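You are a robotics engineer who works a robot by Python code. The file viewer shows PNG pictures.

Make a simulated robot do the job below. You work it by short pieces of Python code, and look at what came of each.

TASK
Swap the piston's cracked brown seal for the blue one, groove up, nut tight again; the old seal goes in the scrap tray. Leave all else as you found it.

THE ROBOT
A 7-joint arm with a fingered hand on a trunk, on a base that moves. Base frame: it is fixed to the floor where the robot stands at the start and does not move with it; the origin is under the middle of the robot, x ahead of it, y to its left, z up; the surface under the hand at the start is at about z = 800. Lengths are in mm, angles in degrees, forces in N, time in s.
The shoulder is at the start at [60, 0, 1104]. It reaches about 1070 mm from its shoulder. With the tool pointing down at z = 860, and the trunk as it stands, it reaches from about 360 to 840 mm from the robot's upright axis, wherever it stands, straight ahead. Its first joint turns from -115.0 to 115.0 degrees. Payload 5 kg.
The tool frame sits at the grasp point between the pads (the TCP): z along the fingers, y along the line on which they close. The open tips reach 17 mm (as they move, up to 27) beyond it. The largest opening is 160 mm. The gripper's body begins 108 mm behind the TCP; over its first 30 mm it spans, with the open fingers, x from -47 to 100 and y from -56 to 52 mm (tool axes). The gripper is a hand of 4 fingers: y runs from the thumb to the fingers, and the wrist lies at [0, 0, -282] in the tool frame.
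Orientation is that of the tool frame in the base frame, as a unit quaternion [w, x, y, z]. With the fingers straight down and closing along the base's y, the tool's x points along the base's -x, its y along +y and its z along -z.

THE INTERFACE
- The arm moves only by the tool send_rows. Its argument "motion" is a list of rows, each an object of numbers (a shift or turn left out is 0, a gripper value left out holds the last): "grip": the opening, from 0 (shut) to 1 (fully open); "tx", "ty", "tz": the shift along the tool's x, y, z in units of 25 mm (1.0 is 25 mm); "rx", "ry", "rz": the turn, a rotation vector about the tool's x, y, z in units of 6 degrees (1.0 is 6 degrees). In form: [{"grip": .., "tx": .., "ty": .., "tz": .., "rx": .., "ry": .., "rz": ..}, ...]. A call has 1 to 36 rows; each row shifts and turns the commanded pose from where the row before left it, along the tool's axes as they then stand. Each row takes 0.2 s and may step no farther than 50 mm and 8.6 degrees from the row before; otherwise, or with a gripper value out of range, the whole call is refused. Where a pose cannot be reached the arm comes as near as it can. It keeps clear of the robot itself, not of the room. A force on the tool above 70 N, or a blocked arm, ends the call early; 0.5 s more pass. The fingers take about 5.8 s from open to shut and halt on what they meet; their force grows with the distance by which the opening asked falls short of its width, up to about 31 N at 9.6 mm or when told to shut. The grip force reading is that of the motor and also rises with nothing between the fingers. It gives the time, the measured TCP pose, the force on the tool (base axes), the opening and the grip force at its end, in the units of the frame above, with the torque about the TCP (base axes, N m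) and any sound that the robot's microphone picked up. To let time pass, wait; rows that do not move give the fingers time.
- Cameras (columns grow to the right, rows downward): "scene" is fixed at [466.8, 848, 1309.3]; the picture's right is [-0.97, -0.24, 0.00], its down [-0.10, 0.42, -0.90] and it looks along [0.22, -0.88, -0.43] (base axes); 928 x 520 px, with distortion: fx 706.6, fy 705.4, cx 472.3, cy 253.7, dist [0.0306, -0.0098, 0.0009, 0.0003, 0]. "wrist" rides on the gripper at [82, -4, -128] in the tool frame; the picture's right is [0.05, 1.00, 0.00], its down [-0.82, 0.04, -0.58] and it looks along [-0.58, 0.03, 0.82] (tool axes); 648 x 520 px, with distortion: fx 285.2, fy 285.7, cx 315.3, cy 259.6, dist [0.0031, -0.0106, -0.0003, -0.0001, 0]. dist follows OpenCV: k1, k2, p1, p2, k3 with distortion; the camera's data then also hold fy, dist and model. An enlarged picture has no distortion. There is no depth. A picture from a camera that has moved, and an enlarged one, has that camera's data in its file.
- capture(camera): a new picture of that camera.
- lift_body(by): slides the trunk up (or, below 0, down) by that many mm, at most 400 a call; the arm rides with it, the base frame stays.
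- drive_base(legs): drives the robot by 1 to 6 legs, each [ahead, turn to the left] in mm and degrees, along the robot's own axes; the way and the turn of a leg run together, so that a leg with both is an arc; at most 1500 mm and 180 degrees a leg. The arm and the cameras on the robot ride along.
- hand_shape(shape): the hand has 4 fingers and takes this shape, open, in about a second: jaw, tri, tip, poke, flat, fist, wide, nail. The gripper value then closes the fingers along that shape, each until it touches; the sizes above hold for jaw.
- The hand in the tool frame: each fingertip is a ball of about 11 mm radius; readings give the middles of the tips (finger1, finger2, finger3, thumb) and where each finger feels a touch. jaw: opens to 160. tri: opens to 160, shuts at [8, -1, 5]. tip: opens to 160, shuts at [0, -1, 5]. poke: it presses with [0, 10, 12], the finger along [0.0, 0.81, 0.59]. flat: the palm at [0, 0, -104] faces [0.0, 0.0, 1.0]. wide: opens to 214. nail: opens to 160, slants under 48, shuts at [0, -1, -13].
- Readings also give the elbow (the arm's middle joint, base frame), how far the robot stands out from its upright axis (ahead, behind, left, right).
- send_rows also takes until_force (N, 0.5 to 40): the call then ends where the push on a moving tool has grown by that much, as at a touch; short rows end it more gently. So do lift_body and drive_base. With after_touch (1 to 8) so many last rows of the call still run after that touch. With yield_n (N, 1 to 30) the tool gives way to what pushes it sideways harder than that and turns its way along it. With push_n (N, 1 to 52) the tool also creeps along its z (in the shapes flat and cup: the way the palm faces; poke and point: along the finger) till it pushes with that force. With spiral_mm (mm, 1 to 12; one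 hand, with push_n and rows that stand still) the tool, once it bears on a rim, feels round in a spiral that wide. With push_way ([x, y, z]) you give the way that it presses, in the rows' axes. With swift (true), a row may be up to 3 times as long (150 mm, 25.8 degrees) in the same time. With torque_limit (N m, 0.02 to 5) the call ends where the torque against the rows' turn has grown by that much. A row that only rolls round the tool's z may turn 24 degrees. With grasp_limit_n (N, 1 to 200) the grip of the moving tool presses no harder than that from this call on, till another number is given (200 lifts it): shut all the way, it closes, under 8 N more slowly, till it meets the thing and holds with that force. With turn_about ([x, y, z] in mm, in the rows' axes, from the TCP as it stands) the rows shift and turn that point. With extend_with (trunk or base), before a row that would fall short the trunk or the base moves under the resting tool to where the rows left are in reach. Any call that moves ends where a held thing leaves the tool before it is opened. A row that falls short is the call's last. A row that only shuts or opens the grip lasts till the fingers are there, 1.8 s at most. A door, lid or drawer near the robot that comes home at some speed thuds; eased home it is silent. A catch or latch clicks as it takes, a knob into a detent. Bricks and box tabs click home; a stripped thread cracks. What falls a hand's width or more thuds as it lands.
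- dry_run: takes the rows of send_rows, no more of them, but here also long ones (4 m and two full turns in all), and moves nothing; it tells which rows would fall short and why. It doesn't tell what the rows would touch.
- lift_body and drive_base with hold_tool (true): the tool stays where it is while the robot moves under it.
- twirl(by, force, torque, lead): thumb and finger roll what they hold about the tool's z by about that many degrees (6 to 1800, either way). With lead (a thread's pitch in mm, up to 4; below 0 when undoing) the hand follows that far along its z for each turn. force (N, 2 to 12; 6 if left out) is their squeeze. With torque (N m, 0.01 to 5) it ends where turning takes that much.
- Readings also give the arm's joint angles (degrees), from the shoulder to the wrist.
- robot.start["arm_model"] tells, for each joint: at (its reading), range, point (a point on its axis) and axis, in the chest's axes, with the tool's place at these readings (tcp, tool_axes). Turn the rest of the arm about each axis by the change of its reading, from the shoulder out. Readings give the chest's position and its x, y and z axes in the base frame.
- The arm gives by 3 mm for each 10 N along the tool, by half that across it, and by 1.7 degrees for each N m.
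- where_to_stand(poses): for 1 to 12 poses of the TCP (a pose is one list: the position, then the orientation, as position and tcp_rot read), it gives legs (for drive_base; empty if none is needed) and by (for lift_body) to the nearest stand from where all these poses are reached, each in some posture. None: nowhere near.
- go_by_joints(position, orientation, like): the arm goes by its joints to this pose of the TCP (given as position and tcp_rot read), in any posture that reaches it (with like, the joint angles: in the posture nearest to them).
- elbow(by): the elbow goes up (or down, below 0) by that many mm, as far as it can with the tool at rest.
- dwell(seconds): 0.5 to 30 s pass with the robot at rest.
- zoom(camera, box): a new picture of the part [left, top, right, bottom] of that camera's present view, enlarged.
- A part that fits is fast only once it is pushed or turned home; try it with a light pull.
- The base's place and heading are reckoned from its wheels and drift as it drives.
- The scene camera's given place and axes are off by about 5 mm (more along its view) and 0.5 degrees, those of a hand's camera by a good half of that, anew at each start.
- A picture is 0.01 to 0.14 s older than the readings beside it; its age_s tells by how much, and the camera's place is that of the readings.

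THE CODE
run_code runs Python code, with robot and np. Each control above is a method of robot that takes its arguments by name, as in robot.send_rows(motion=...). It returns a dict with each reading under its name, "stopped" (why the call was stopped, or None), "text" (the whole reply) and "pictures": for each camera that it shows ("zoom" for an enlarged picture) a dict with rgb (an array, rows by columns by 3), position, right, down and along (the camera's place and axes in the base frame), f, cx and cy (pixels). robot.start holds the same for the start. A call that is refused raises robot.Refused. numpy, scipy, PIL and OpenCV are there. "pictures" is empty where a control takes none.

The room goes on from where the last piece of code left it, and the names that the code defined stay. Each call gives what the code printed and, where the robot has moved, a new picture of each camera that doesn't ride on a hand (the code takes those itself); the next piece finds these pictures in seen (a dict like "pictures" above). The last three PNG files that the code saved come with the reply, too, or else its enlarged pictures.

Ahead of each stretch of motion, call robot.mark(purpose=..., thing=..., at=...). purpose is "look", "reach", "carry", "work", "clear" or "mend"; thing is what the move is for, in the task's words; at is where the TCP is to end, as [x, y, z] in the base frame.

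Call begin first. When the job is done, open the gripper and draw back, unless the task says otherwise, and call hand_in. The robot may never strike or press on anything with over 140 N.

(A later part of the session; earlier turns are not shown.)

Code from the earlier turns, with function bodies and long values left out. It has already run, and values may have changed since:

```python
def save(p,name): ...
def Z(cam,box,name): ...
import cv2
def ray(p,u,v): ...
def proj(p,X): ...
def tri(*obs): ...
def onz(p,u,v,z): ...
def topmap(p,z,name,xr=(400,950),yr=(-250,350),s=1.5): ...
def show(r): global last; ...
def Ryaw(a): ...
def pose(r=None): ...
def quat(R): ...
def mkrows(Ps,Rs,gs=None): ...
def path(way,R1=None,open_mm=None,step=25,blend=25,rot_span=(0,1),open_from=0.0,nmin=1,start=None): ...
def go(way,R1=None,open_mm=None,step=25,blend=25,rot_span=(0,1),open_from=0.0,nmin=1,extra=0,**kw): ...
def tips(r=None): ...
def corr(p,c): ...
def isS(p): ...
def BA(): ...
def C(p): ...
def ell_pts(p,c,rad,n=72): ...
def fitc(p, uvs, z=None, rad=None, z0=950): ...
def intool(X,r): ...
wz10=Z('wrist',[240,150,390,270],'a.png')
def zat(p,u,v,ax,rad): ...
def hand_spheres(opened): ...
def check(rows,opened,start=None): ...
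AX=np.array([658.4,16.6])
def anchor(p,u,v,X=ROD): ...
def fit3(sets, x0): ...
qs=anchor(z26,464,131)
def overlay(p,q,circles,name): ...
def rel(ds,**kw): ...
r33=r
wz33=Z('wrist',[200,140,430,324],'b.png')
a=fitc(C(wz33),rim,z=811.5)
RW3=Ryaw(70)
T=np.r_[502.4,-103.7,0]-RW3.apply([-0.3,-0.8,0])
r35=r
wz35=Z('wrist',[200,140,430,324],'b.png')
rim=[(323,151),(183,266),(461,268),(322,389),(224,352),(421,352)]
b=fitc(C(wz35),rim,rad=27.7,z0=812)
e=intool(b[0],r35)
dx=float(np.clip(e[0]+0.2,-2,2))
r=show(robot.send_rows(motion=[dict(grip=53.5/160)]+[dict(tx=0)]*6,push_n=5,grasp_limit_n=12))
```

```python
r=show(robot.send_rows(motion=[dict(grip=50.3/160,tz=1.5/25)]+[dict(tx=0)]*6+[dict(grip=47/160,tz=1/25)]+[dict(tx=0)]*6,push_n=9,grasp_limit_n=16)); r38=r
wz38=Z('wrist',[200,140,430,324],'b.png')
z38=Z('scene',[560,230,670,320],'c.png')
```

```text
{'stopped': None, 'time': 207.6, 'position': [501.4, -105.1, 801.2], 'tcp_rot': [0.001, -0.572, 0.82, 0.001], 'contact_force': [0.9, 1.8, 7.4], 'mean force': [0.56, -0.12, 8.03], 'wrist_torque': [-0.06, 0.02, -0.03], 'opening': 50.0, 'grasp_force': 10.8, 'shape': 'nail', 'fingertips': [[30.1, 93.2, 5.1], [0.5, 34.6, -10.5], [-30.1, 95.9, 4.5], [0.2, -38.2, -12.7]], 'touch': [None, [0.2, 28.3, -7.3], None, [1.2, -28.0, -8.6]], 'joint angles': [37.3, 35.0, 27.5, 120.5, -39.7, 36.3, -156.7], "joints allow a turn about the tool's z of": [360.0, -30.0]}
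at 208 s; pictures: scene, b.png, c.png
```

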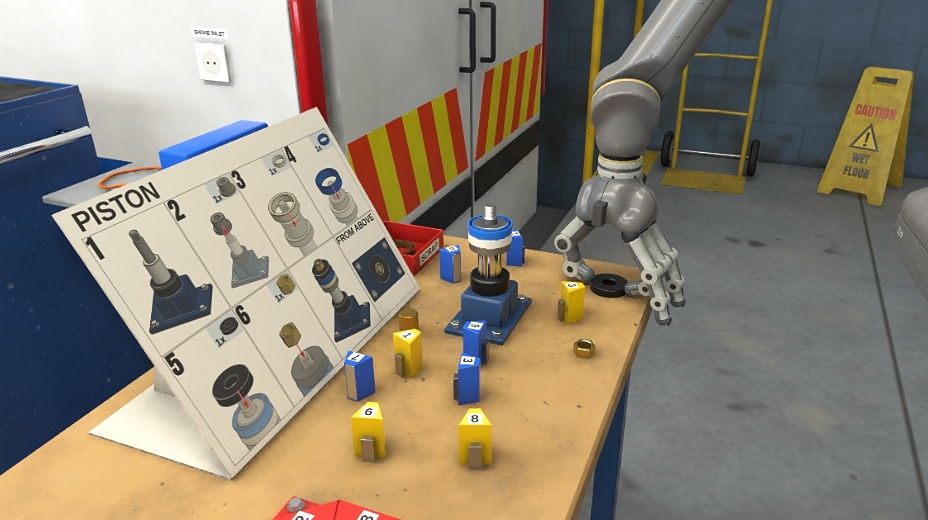

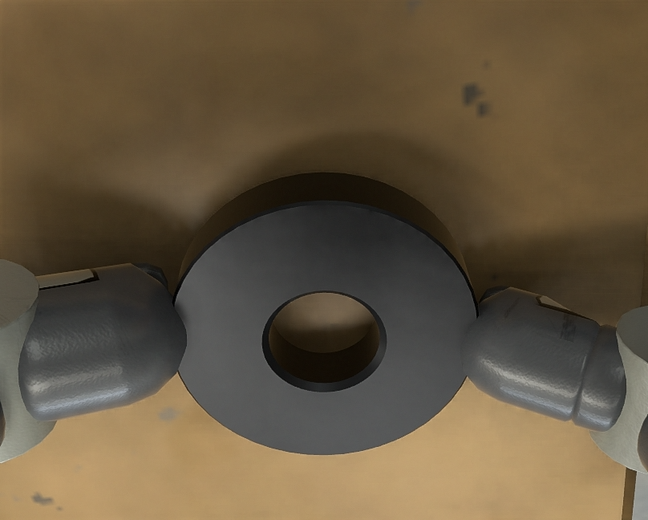

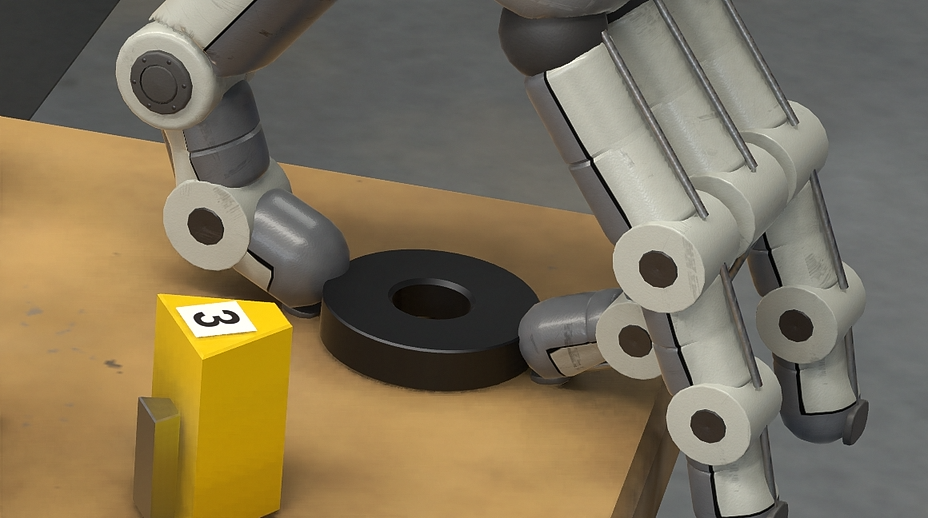

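```python
r=show(robot.send_rows(motion=[dict(grip=43.5/160),dict(tx=0),dict(tx=0)],push_n=9,grasp_limit_n=16)); r39=r
wz39=Z('wrist',[240,190,390,310],'a.png')
robot.mark(purpose='carry',thing='black washer',at=[658,17,947])
r=rel([(0,0,2),(0,0,2.5),(0,0,3),(0,0,3),(0,0,2)]); r40=r
wz40=Z('wrist',[240,190,390,310],'b.png')
z40=Z('scene',[570,245,655,310],'c.png')
```

```text
{'stopped': None, 'time': 208.5, 'position': [501.4, -105.1, 801.0], 'tcp_rot': [0.001, -0.572, 0.82, 0.001], 'contact_force': [1.6, 1.5, 8.8], 'mean force': [1.31, 1.15, 7.85], 'wrist_torque': [0.01, 0.06, -0.03], 'opening': 50.1, 'grasp_force': 16.0, 'shape': 'nail', 'fingertips': [[30.1, 93.2, 5.1], [0.5, 34.6, -10.5], [-30.1, 95.9, 4.5], [-0.2, -36.8, -11.5]], 'touch': [None, [0.2, 28.3, -6.9], None, [0.8, -28.1, -9.0]], 'joint angles': [37.3, 35.1, 27.5, 120.5, -39.7, 36.2, -156.6], "joints allow a turn about the tool's z of": [360.0, -30.0]}
{'stopped': None, 'time': 209.8, 'position': [501.1, -106.2, 809.0], 'tcp_rot': [0.001, -0.572, 0.82, 0.001], 'contact_force': [-0.1, -0.3, -1.3], 'wrist_torque': [0.0, 0.02, 0.0], 'opening': 50.7, 'grasp_force': 16.2, 'shape': 'nail', 'fingertips': [[30.1, 93.2, 5.1], [0.1, 35.1, -9.5], [-30.1, 95.9, 4.5], [-0.2, -36.8, -11.5]], 'touch': [None, [-1.2, 26.9, -9.3], None, [1.4, -27.0, -10.6]], 'joint angles': [38.1, 34.1, 28.3, 120.7, -39.2, 37.2, -157.6], "joints allow a turn about the tool's z of": [360.0, -30.0]}
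at 210 s; pictures: scene, a.png, b.png, c.png
```

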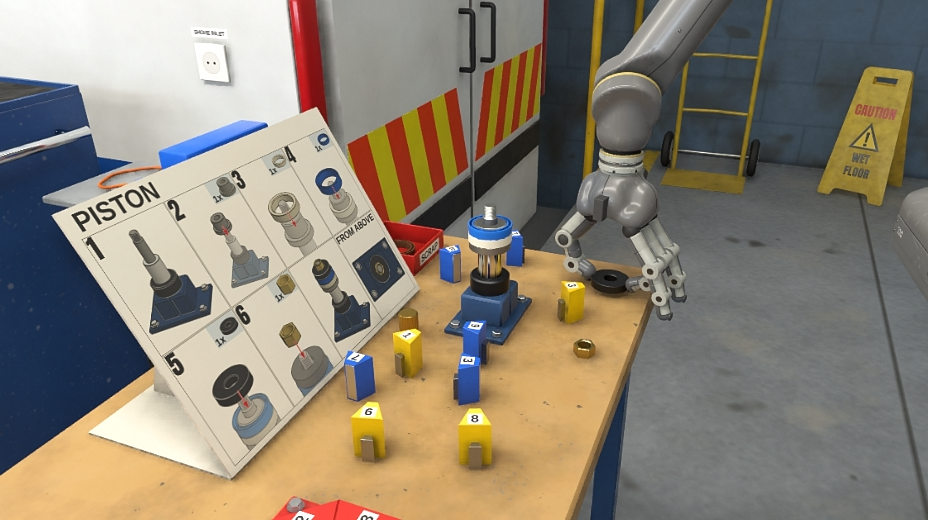

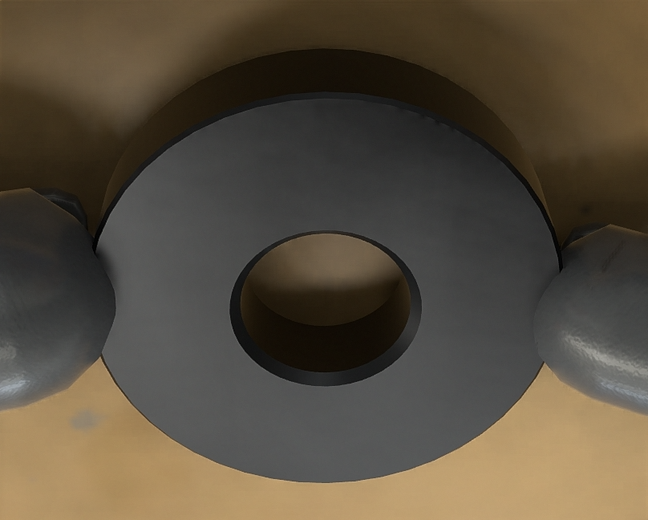

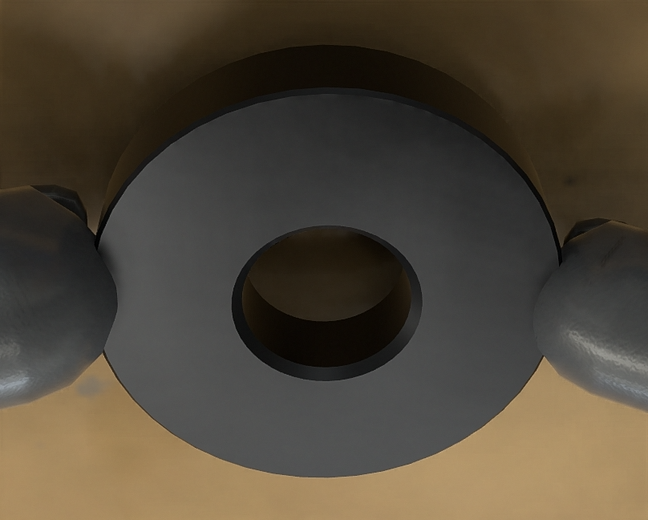

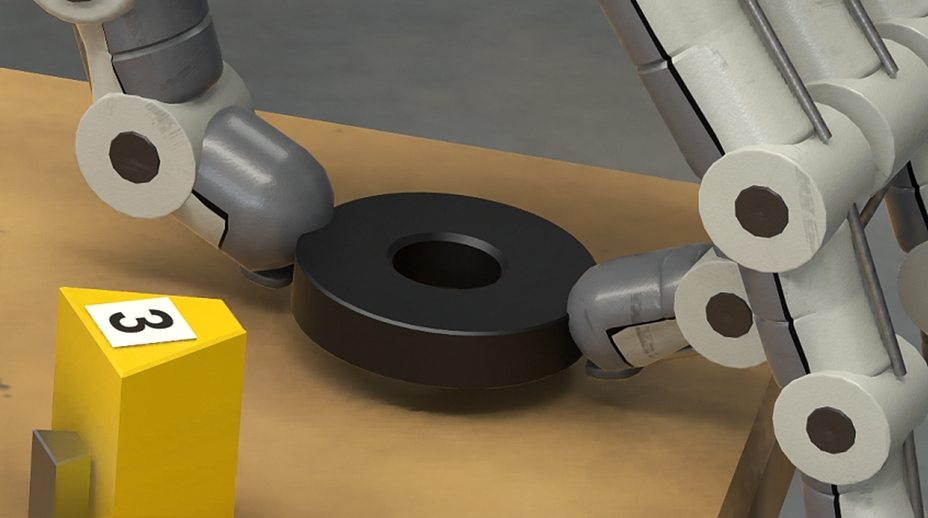

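```python
r=show(robot.dwell(seconds=2)); r41=r
wz41=Z('wrist',[240,190,390,310],'b.png')
g=lambda p:cv2.cvtColor(p['rgb'],cv2.COLOR_RGB2GRAY).astype(np.float32)[200:500,180:470]
print(cv2.phaseCorrelate(g(wz40),g(wz41)))
p,R=pose()
RW4=Ryaw(58)
T=np.r_[AX,0]-RW4.apply([-0.3,-0.5,0]); print(T)
wayW=[[p[0],p[1],900],[530,-85,1000],[T[0],T[1],1000],[T[0],T[1],977]]
rowsW=path(wayW,RW4,step=22,blend=35,rot_span=(0.15,0.6)); check(rowsW,False); print(robot.dry_run(motion=rowsW)['text'])
```

```text
{'stopped': None, 'time': 211.8, 'position': [501.4, -106.2, 809.2], 'tcp_rot': [0.001, -0.572, 0.82, 0.001], 'contact_force': [0.1, 0.6, -1.6], 'mean force': [-0.19, -0.06, -1.54], 'wrist_torque': [0.0, 0.01, 0.01], 'opening': 50.8, 'grasp_force': 16.1, 'shape': 'nail', 'fingertips': [[30.1, 93.2, 5.1], [0.1, 35.1, -9.5], [-30.1, 95.9, 4.5], [-0.2, -36.8, -11.5]], 'touch': [None, [-1.0, 27.0, -8.8], None, [1.4, -26.5, -10.7]], 'joint angles': [38.1, 34.0, 28.3, 120.7, -39.2, 37.3, -157.7]}
((0.1369648455634831, -0.03835064966392565), 0.9568672888861762)
[657.81700017  16.6105452    0.        ]
[[ 501 -106  819  233  113   67]
 [ 501 -106  831  237  113   73]
 [ 501 -106  846  241  114   77]
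 [ 501 -106  862  246  116   77]
 [ 502 -106  879  250  120   81]
 [ 504 -105  898  255  125   86]
 [ 507 -102  917  259  129   94]
 [ 512  -98  937  263  126  101]
 [ 518  -94  957  267  123  111]
 [ 524  -89  977  270  119  122]
 [ 536  -80  993  266  111  130]
 [ 552  -67 1000  254   96  131]
 [ 569  -54 1000  238   79  128]
 [ 585  -41 1000  222   64  128]
 [ 601  -29 1000  208   52  128]
 [ 616  -17 1000  195   39  129]
 [ 629   -6 1000  184   30  131]
 [ 642    4  999  174   25  133]
 [ 653   13  996  164   23  131]
 [ 658   17  987  156   17  123]
 [ 658   17  977  151   14  113]]
every row is in reach
fingertips at the last pose, as now bent (base frame): [[562.0, 43.0, 972.0], [628.0, 37.0, 986.0], [593.0, 94.0, 973.0], [690.0, -1.0, 989.0]]
at 212 s; pictures: scene, b.png
```

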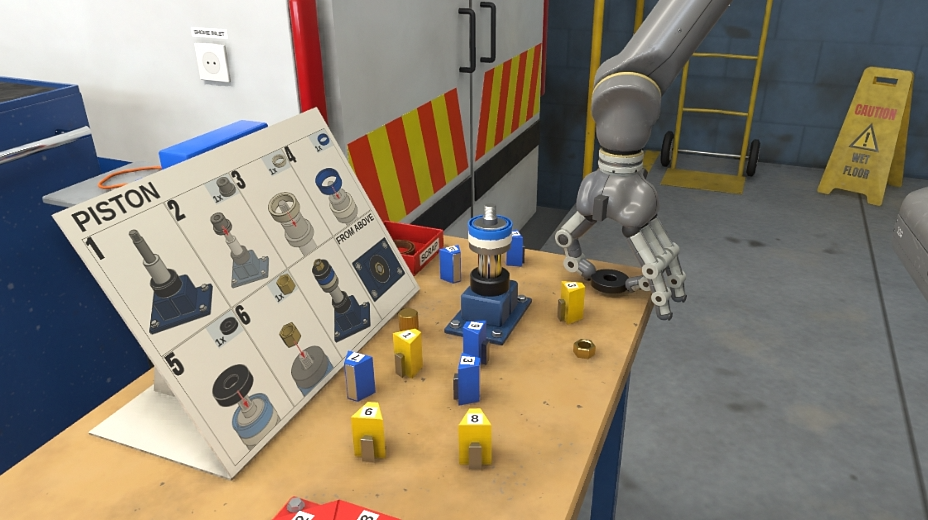

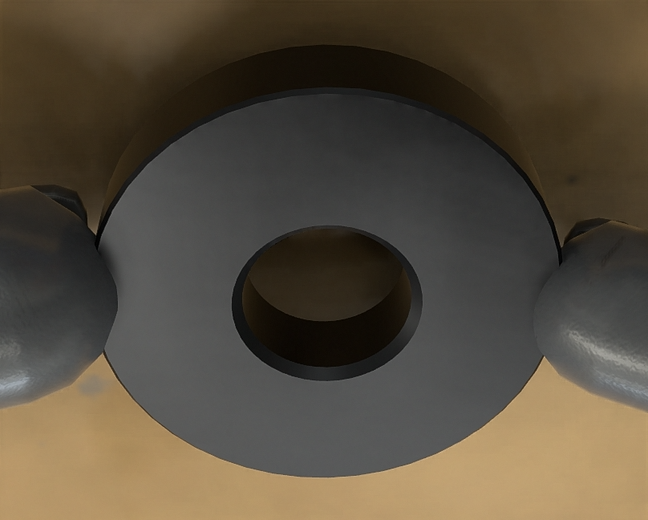

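```python
r=show(robot.send_rows(motion=rowsW)); r42=r
wz42=Z('wrist',[220,150,410,302],'b.png')
z42=Z('scene',[450,175,530,255],'c.png')
```

```text
{'stopped': None, 'time': 216.3, 'position': [658.7, 19.7, 977.2], 'tcp_rot': [-0.001, -0.486, 0.874, -0.004], 'contact_force': [0.1, -0.3, -2.4], 'wrist_torque': [0.0, 0.02, 0.0], 'opening': 50.8, 'grasp_force': 16.5, 'shape': 'nail', 'fingertips': [[30.1, 93.2, 5.1], [0.1, 35.1, -9.5], [-30.1, 95.9, 4.5], [-0.2, -36.8, -11.5]], 'touch': [None, [-1.5, 27.2, -9.4], None, [0.9, -26.9, -10.7]], 'joint angles': [21.9, 35.4, 34.3, 87.5, -42.7, 75.0, -152.1], "joints allow a turn about the tool's z of": [360.0, -20.0]}
at 216 s; pictures: scene, b.png, c.png
```

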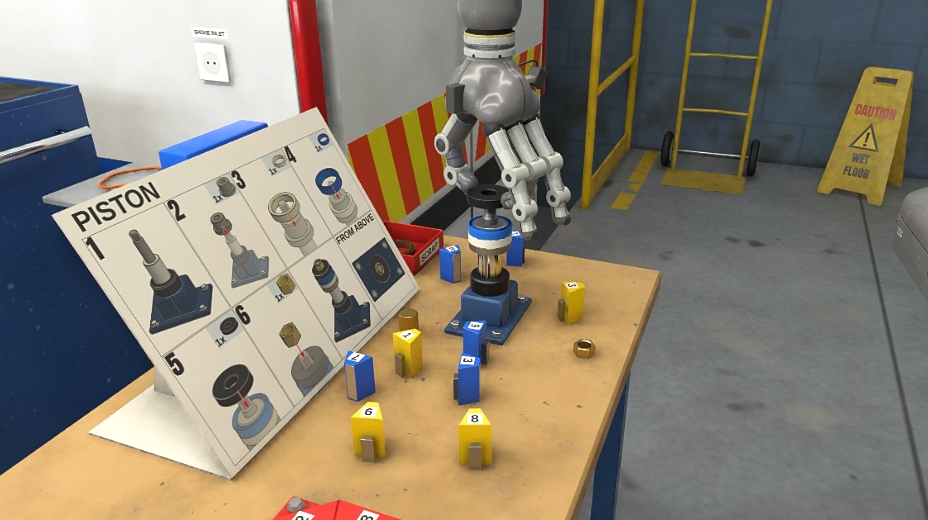

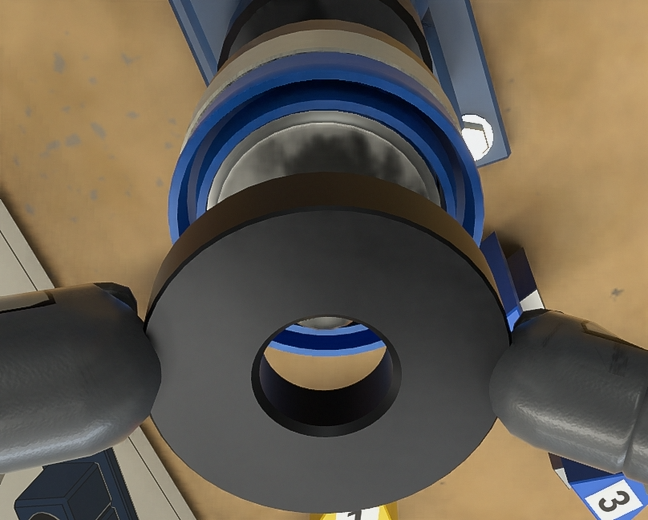

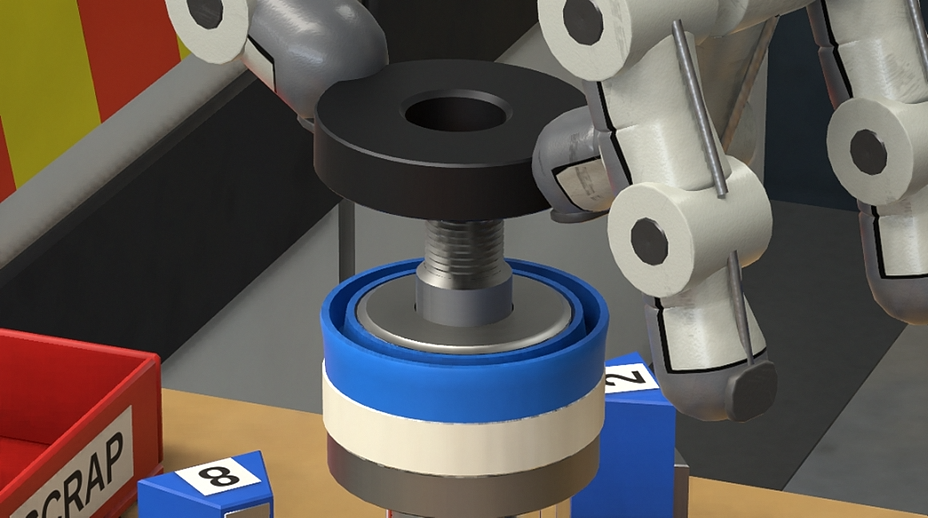

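```python
qs2=C(z42); qs2['position']=qs['position']
qw=C(wz42); a=fitc(qw,[(168,215),(485,215),(327,66),(326,357),(200,125),(452,122)],rad=28.8,z0=945); print(a)
qw['position']=qw['position']+np.r_[AX,944.8]-a[0]
print(tri((qw,326,376),(qs2,457,110)))
x=fit3([(qw,27.1,0,[(328,209),(325,513),(200,262),(460,268),(200,475),(450,476)]),(qw,11.0,0,[(251,376),(402,378),(326,436),(327,312)]),
        (qs2,11.0,0,[(402,108),(513,112),(457,89)]),(qs2,27.1,0,[(316,109),(455,59),(460,163)])],[659,17,988]); print(x[:2]-AX)
```

```text
(array([658.49,  16.08, 946.68]), np.float64(28.8), np.float64(0.11))
(array([659.6,  19. , 988.3]), [0.2, 0.2])
centre [659.77  19.6  988.52] tilt deg [-0.9  1.1] scale 0.994 rms 0.45
[1.37319012 2.9986254 ]
at 216 s; pictures: none, as the robot has not moved
```

```python
r=rel([(-0.8,-1.5,-1.5),(-0.5,-1.0,-2.5),(0,0,-3),(0,0,-3),(0,0,-3),(0,0,-3)],until_force=2.5); r43=r
wz43=Z('wrist',[240,190,390,310],'b.png')
z43=Z('scene',[450,175,530,255],'c.png')
```

```text
{'stopped': None, 'time': 217.8, 'position': [656.4, 17.0, 962.1], 'tcp_rot': [-0.001, -0.486, 0.874, -0.003], 'contact_force': [0.0, 0.3, -2.0], 'wrist_torque': [-0.01, 0.03, 0.01], 'opening': 50.8, 'grasp_force': 16.1, 'shape': 'nail', 'fingertips': [[30.1, 93.2, 5.1], [0.1, 35.1, -9.5], [-30.1, 95.9, 4.5], [-0.2, -36.8, -11.5]], 'touch': [None, [-0.8, 27.2, -8.6], None, [1.3, -27.7, -11.7]], 'joint angles': [22.2, 36.2, 34.0, 89.0, -42.5, 72.5, -150.9], "joints allow a turn about the tool's z of": [360.0, -30.0]}
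at 218 s; pictures: scene, b.png, c.png
```

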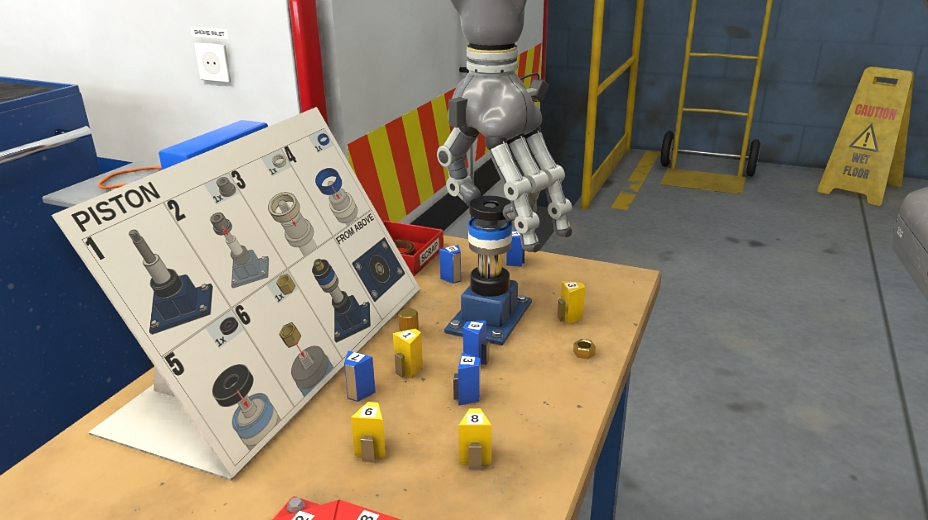

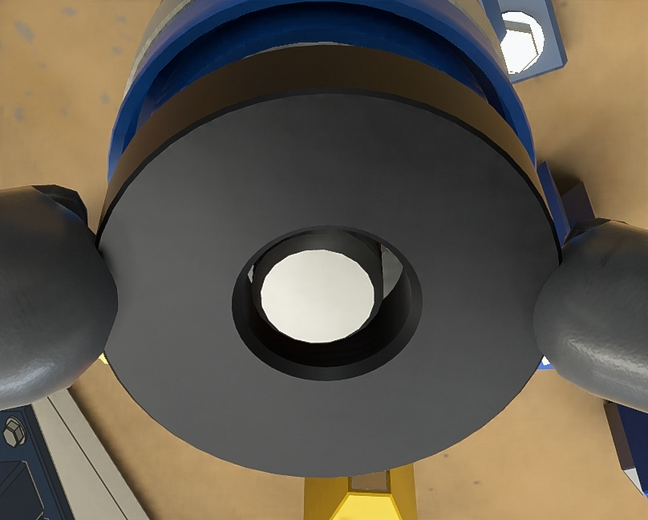

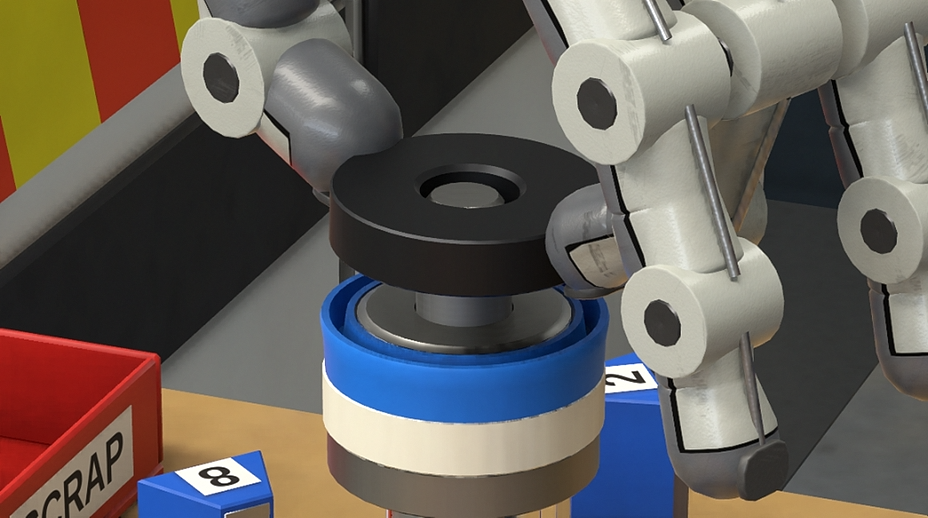

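```python
qw=anchor(wz43,317,296); qs2=C(z43); qs2['position']=qs['position']
X,e=tri((qw,327,305),(qs2,471,184)); print(X,e); d=AX-X[:2]; print(d)
d=np.clip(d,-1.6,1.6)*0.8
r=rel([(d[0]*.6,d[1]*.6,-1),(d[0]*.4,d[1]*.4,-1.5)]+[(0,0,-1.6)]*10,until_force=3); r44=r
wz44=Z('wrist',[240,190,390,310],'b.png')
z44=Z('scene',[450,175,530,255],'c.png')
```

```text
[657.   16.7 971.9] [0.1, 0.1]
[ 1.4 -0.1]
{'stopped': "stopped in row 11: the force on the tool changed by as much as was asked; the commanded pose now lies on the row's line, as far along as the tool got", 'time': 220.5, 'position': [657.1, 16.4, 946.5], 'tcp_rot': [0.0, -0.486, 0.874, -0.003], 'contact_force': [-1.4, -0.6, -1.1], 'wrist_torque': [0.01, -0.01, 0.01], 'opening': 51.0, 'grasp_force': 15.7, 'shape': 'nail', 'fingertips': [[30.1, 93.2, 5.1], [0.1, 35.1, -9.5], [-30.1, 95.9, 4.5], [-0.2, -36.8, -11.5]], 'touch': [None, [-1.5, 27.5, -9.2], None, [1.2, -27.0, -10.3]], 'joint angles': [21.9, 37.3, 33.6, 89.4, -42.6, 70.8, -149.9], "joints allow a turn about the tool's z of": [360.0, -30.0], 'stopped in row 11': "the force on the tool changed by as much as was asked; the commanded pose now lies on the row's line, as far along as the tool got"}
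at 221 s; pictures: scene, b.png, c.png
```

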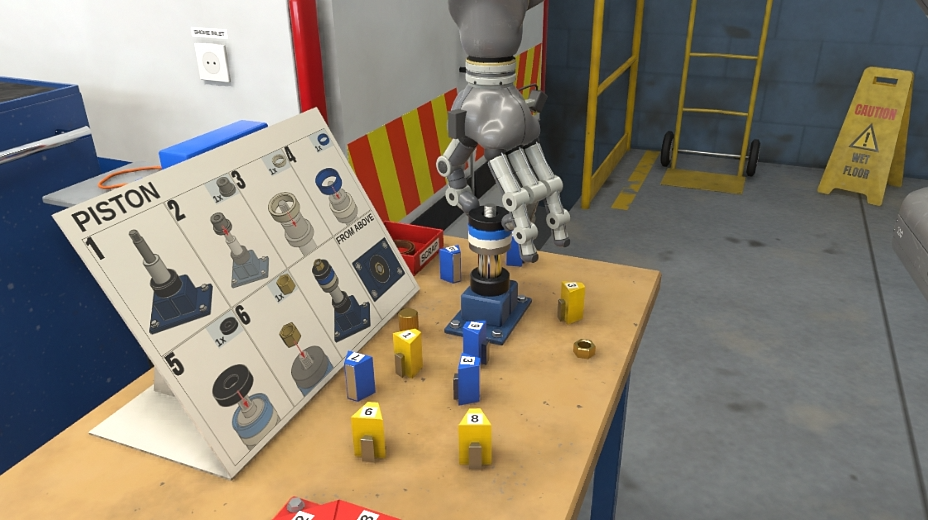

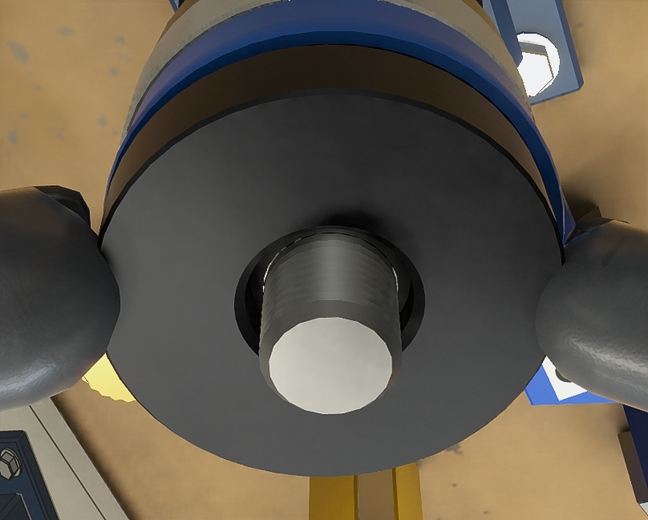

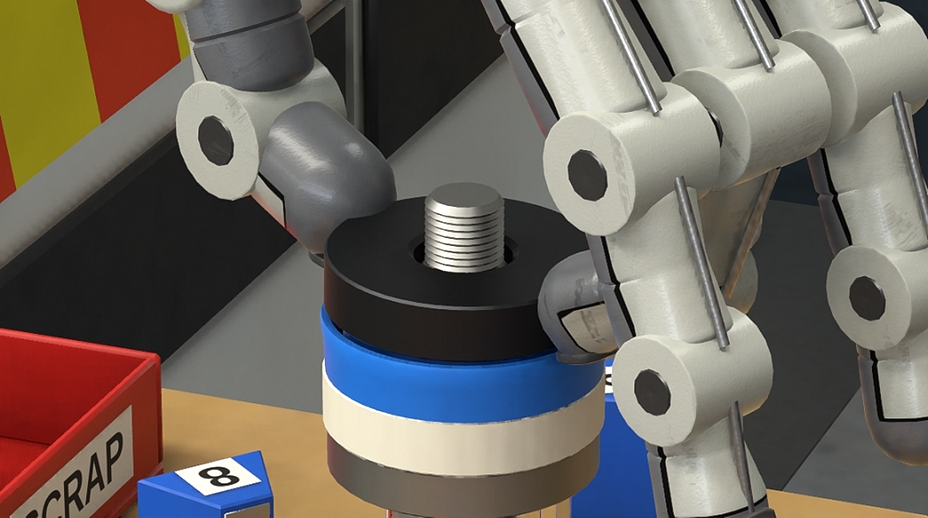

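```python
robot.mark(purpose='clear',thing='black washer',at=[657,16,990])
r=rel([(0,0,0,49),(0,0,1,53.5),(0,0,5,58),(0,0,7,62),(0,0,13),(0,0,18)]); r45=r
z45=Z('scene',[450,195,530,275],'a.png')
H=[(322,242),(403,302),(389,387),(298,418),(219,369),(227,283)]
def hexpose(q,H,z):
    P=np.array([onz(q,u,v,z) for u,v in H]); c=P.mean(0)
    a=np.degrees(np.angle(np.exp(6j*np.arctan2(P[:,1]-c[1],P[:,0]-c[0])).sum()))/6
    return c.round(2),round(a%60,1),np.linalg.norm(P-c,axis=1).mean().round(2)
cN,aN,rr=hexpose(C(wz10),H,812.8); print(cN,aN,rr)
yawN=aN if aN>30 else aN+60
RN2=Ryaw(yawN)
T=np.r_[cN[:2],0]-RN2.apply([-0.3,-0.6,0])
p,R=pose()
rowsN=path([[p[0],p[1],1018],[T[0]+3,T[1]-1,1015],[T[0],T[1],822]],RN2,35,step=30,blend=50,open_from=0.25); check(rowsN,True)
print(yawN,T,T+RN2.apply([[-30,95,0],[30,95,0]]))
robot.mark(purpose='reach',thing='nut',at=[T[0],T[1],798])
r=show(robot.send_rows(motion=rowsN)); r46=r
wz46=Z('wrist',[240,170,390,290],'b.png')
z46=Z('scene',[520,300,640,390],'c.png')
```

```text
{'stopped': None, 'time': 222.2, 'position': [658.3, 17.4, 991.9], 'tcp_rot': [0.0, -0.486, 0.874, -0.003], 'contact_force': [0.8, 0.2, 0.6], 'wrist_torque': [0.02, -0.01, -0.02], 'opening': 61.7, 'grasp_force': 0.1, 'shape': 'nail', 'fingertips': [[29.9, 123.0, -13.7], [-0.2, 42.5, -0.8], [-30.2, 122.7, -13.9], [0.1, -42.9, -2.6]], 'joint angles': [22.2, 34.4, 34.3, 86.9, -42.4, 76.6, -153.5], "joints allow a turn about the tool's z of": [360.0, -20.0]}
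[521.82  76.57 812.8 ] 59.0 13.92
[[ 658   17 1005  165   27  141]
 [ 646   23 1015  180   31  151]
 [ 627   31 1017  198   29  154]
 [ 606   40 1017  218   30  153]
 [ 582   50 1016  239   39  155]
 [ 558   61 1015  261   57  151]
 [ 535   71 1002  275   70  138]
 [ 524   75  977  272   67  115]
 [ 523   76  949  260   59   89]
 [ 523   76  922  247   50   66]
 [ 522   76  897  237   41   47]
 [ 522   76  873  229   40   34]
 [ 522   76  853  223   40   30]
 [ 521   77  835  217   41   27]
 [ 521   77  822  213   41   25]]
59.0 [521.1511882   76.62187265   0.        ] [[455.17143688 151.26550879   0.        ]
 [424.26915238  99.83547075   0.        ]]
{'stopped': None, 'time': 225.6, 'position': [520.0, 76.6, 819.8], 'tcp_rot': [-0.002, -0.49, 0.872, 0.0], 'contact_force': [0.4, -0.4, 0.0], 'wrist_torque': [-0.02, 0.01, -0.01], 'opening': 36.0, 'grasp_force': 0.0, 'shape': 'nail', 'fingertips': [[30.3, 125.1, -14.9], [-0.1, 27.9, -11.2], [-29.7, 124.0, -13.8], [-0.2, -29.3, -14.5]], 'joint angles': [16.5, 34.1, 30.3, 118.5, -40.1, 40.6, -124.9], "joints allow a turn about the tool's z of": [360.0, -60.0]}
at 226 s; pictures: scene, a.png, b.png, c.png
```

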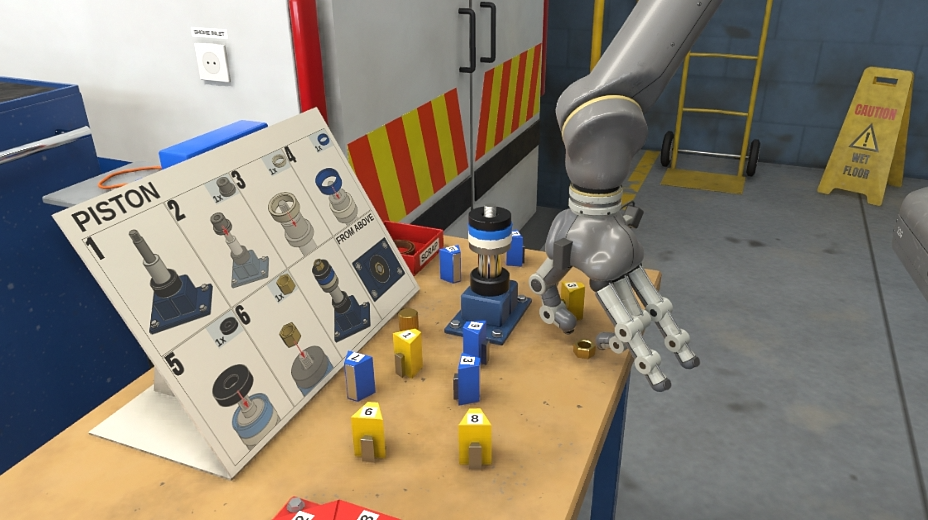

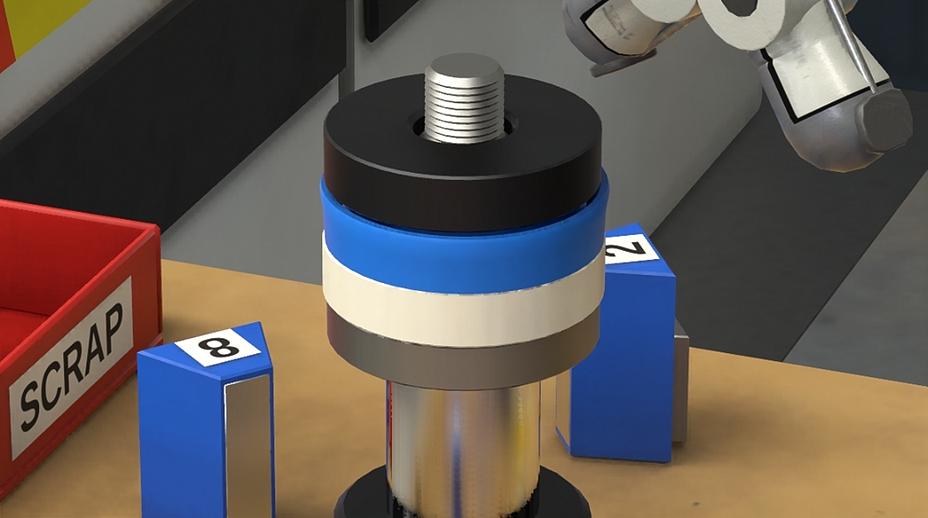

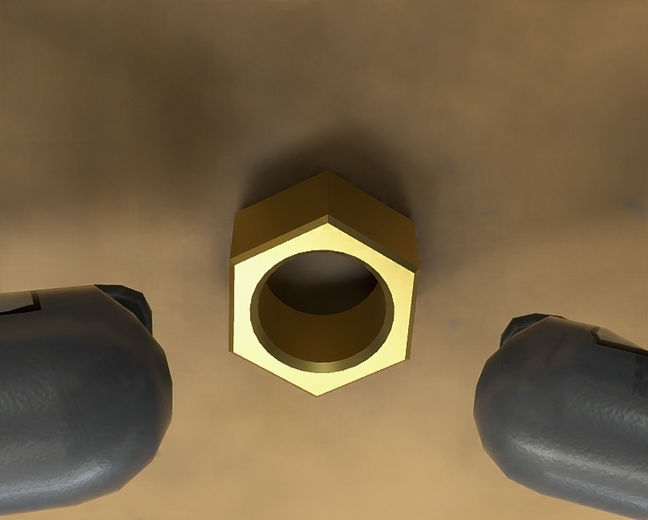

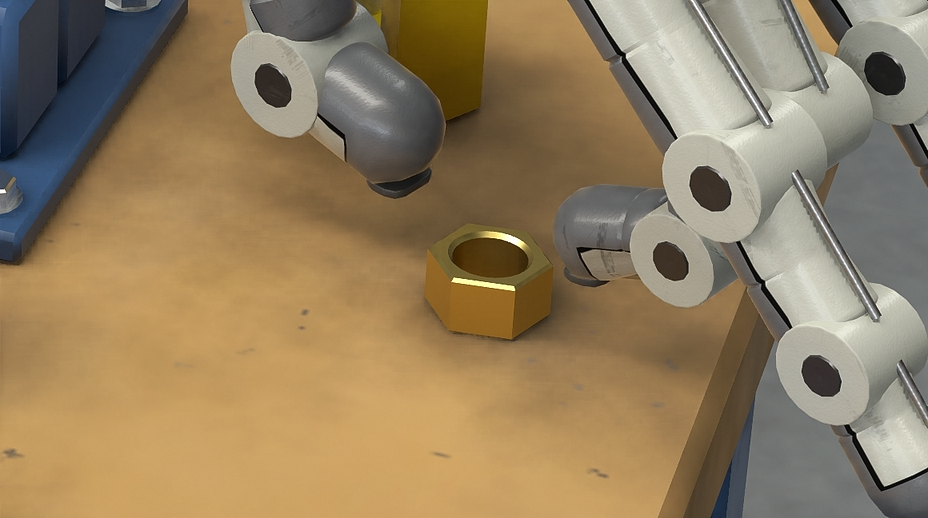

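```python
H=[(328,214),(418,269),(410,359),(317,397),(228,352),(229,261)]
b=fitc(C(wz46),H,rad=13.856,z0=812); e=intool(b[0],r46); print(b,e,hexpose(C(wz46),H,812.8))
e2=intool(hexpose(C(wz46),H,812.8)[0],r46); print(e2)
dx=float(np.clip((e[0]+e2[0])/2+0.2,-2,2)); 
r=show(robot.send_rows(motion=[dict(tx=dx/50,tz=3/25),dict(tx=dx/50,tz=4/25),dict(tz=4/25),dict(tz=4/25)]+[dict(tz=1.8/25)]*6,until_force=3)); r47=r
wz47=Z('wrist',[240,190,390,310],'b.png')
z47=Z('scene',[540,315,625,380],'c.png')
```

```text
(array([522.04,  76.43, 812.4 ]), np.float64(13.86), np.float64(0.11)) [-0.94 -1.85  7.39] (array([521.9 ,  76.28, 812.8 ]), np.float64(59.0), np.float64(13.8))
[-0.74 -1.8   6.99]
{'stopped': "stopped in row 10: the force on the tool changed by as much as was asked; the commanded pose now lies on the row's line, as far along as the tool got", 'time': 228.2, 'position': [522.1, 76.7, 798.2], 'tcp_rot': [-0.001, -0.49, 0.872, 0.0], 'contact_force': [0.3, 0.1, 0.0], 'wrist_torque': [0.0, 0.01, -0.02], 'opening': 36.4, 'grasp_force': 0.0, 'shape': 'nail', 'fingertips': [[30.3, 125.1, -14.9], [-0.1, 27.9, -11.2], [-29.7, 124.0, -13.8], [-0.2, -29.3, -14.5]], 'touch': [None, None, None, [-0.6, -29.8, -0.9]], 'joint angles': [14.8, 36.7, 28.3, 118.2, -41.6, 37.9, -122.3], "joints allow a turn about the tool's z of": [360.0, -60.0], 'stopped in row 10': "the force on the tool changed by as much as was asked; the commanded pose now lies on the row's line, as far along as the tool got"}
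at 228 s; pictures: scene, b.png, c.png
```

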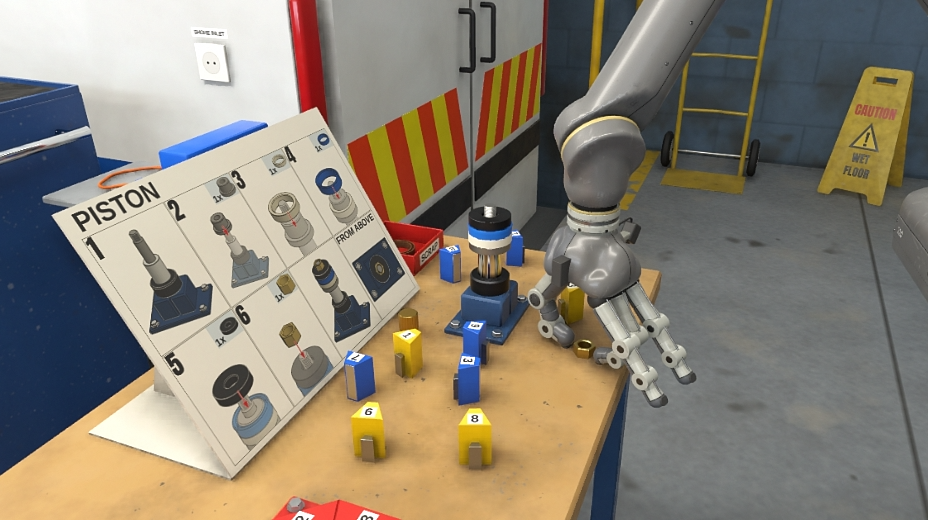

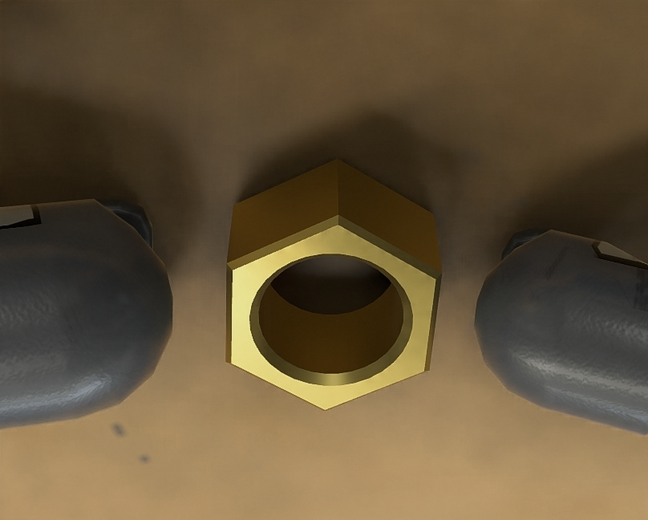

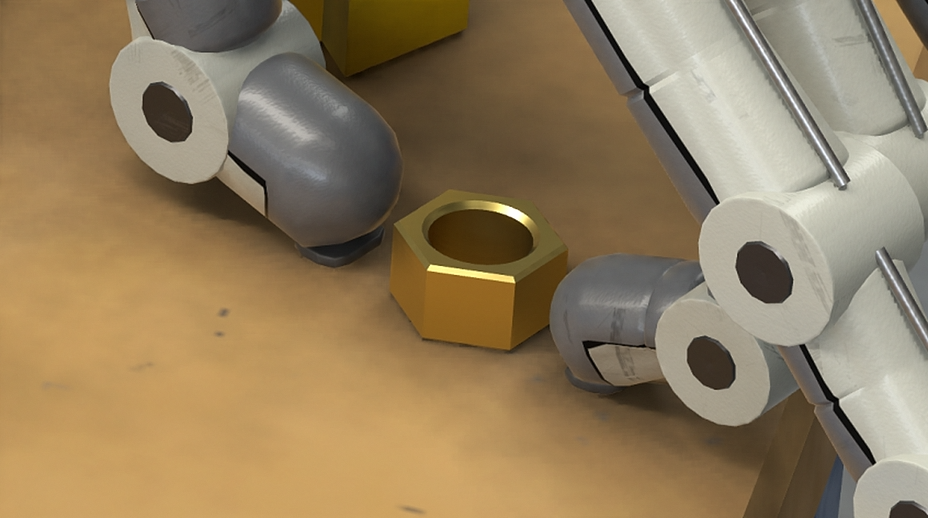

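```python
r=show(robot.send_rows(motion=[dict(ty=0.9/25,grip=27/160),dict(tx=0),dict(tx=0),dict(tx=0),dict(grip=10/160),dict(tx=0),dict(tx=0)],push_n=4,grasp_limit_n=9)); r48=r
wz48=Z('wrist',[240,190,390,310],'a.png')
robot.mark(purpose='carry',thing='nut',at=[658,17,965])
r=rel([(0,0,2),(0,0,4),(0,0,6)]); r49=r
wz49=Z('wrist',[240,190,390,310],'b.png')
z49=Z('scene',[540,310,625,375],'c.png')
```

```text
{'stopped': 'stopped in row 1: the held thing left the tool; the commanded pose is now the measured one', 'time': 229.4, 'position': [519.5, 75.0, 796.5], 'tcp_rot': [-0.001, -0.49, 0.872, 0.0], 'contact_force': [0.1, -0.7, 1.7], 'wrist_torque': [-0.01, -0.01, 0.01], 'opening': 23.3, 'grasp_force': 9.4, 'shape': 'nail', 'fingertips': [[29.4, 106.7, -1.6], [0.3, 19.1, -13.8], [-29.4, 106.4, -1.6], [-0.6, -24.2, -15.5]], 'touch': [None, [0.2, 9.8, -14.8], None, [-0.1, -15.1, -14.0]], 'joint angles': [14.7, 36.8, 28.1, 118.4, -41.7, 37.5, -122.0], "joints allow a turn about the tool's z of": [360.0, -60.0], 'stopped in row 1': 'the held thing left the tool; the commanded pose is now the measured one'}
{'stopped': None, 'time': 230.4, 'position': [520.9, 77.2, 808.1], 'tcp_rot': [-0.001, -0.49, 0.872, 0.0], 'contact_force': [-0.8, -0.6, -0.5], 'wrist_torque': [0.0, -0.03, -0.04], 'opening': 22.3, 'grasp_force': 0.7, 'shape': 'nail', 'fingertips': [[30.1, 117.2, -8.2], [0.1, 20.2, -11.6], [-29.3, 119.8, -10.5], [0.4, -24.1, -14.1]], 'touch': [None, [-0.1, 12.5, -12.3], None, [-0.4, -12.3, -13.4]], 'joint angles': [15.4, 35.6, 29.2, 118.4, -41.0, 39.0, -123.2], "joints allow a turn about the tool's z of": [360.0, -60.0]}
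at 230 s; pictures: scene, a.png, b.png, c.png
```

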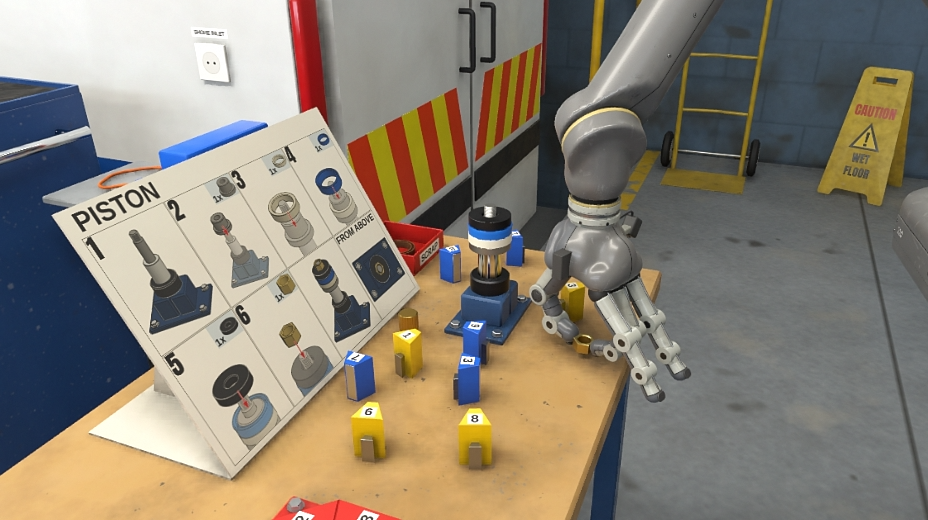

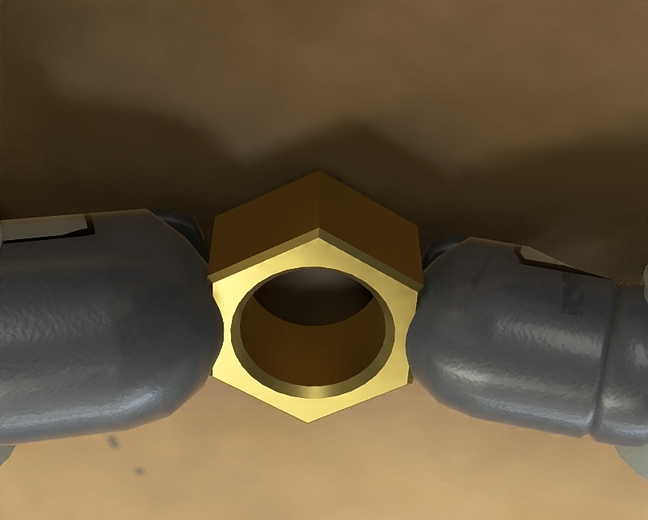

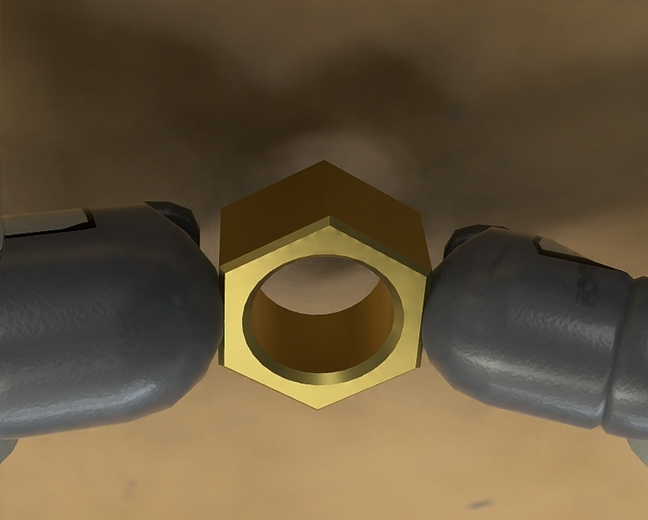

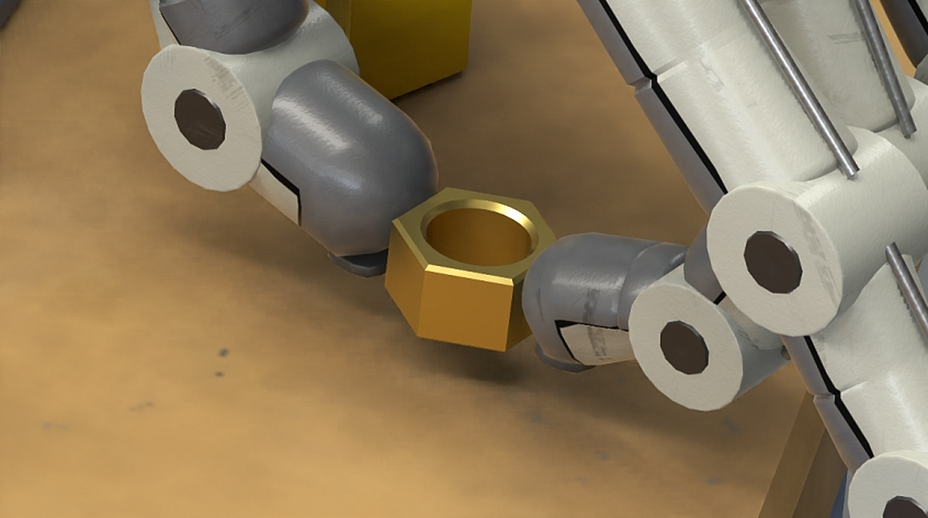

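```python
robot.mark(purpose='mend',thing='nut',at=[521,77,797])
r=rel([(0,0,-3),(0,0,-3.5),(0,0,-2.5),(0,0,-1.5),(0,0,-1.5),(0,0,-1.5)],until_force=4)
r=show(robot.send_rows(motion=[dict(grip=8/160,tz=0.5/25),dict(tx=0),dict(tx=0),dict(tx=0)],grasp_limit_n=9)); r50=r
wz50=Z('wrist',[240,190,390,310],'b.png')
z50=Z('scene',[540,315,625,380],'c.png')
```

```text
{'stopped': "stopped in row 6: the force on the tool changed by as much as was asked; the commanded pose now lies on the row's line, as far along as the tool got", 'time': 232.2, 'position': [519.4, 77.1, 798.0], 'tcp_rot': [-0.001, -0.49, 0.872, 0.0], 'contact_force': [-0.1, 0.6, 1.0], 'wrist_torque': [0.03, 0.02, -0.01], 'opening': 23.0, 'grasp_force': 0.8, 'shape': 'nail', 'fingertips': [[30.7, 118.3, -9.8], [0.1, 20.2, -11.6], [-29.8, 120.8, -11.6], [0.4, -24.1, -14.1]], 'touch': [None, [0.7, 15.4, -8.1], None, [-0.3, -15.7, -10.0]], 'joint angles': [14.8, 36.6, 28.3, 118.4, -41.6, 37.7, -122.1], "joints allow a turn about the tool's z of": [360.0, -60.0], 'stopped in row 6': "the force on the tool changed by as much as was asked; the commanded pose now lies on the row's line, as far along as the tool got"}
{'stopped': None, 'time': 233.7, 'position': [520.5, 76.0, 799.5], 'tcp_rot': [-0.001, -0.49, 0.872, -0.001], 'contact_force': [0.7, -0.9, 1.2], 'mean force': [0.62, -0.03, 1.75], 'wrist_torque': [-0.01, -0.04, 0.0], 'opening': 20.8, 'grasp_force': 9.0, 'shape': 'nail', 'fingertips': [[29.8, 105.4, -0.1], [0.2, 18.3, -12.4], [-30.0, 99.7, 2.9], [0.1, -22.8, -15.2]], 'touch': [None, [-0.1, 10.1, -12.5], None, [0.5, -14.2, -11.8]], 'joint angles': [14.8, 36.7, 28.2, 118.4, -41.7, 37.6, -122.0], "joints allow a turn about the tool's z of": [360.0, -60.0]}
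at 234 s; pictures: scene, b.png, c.png
```

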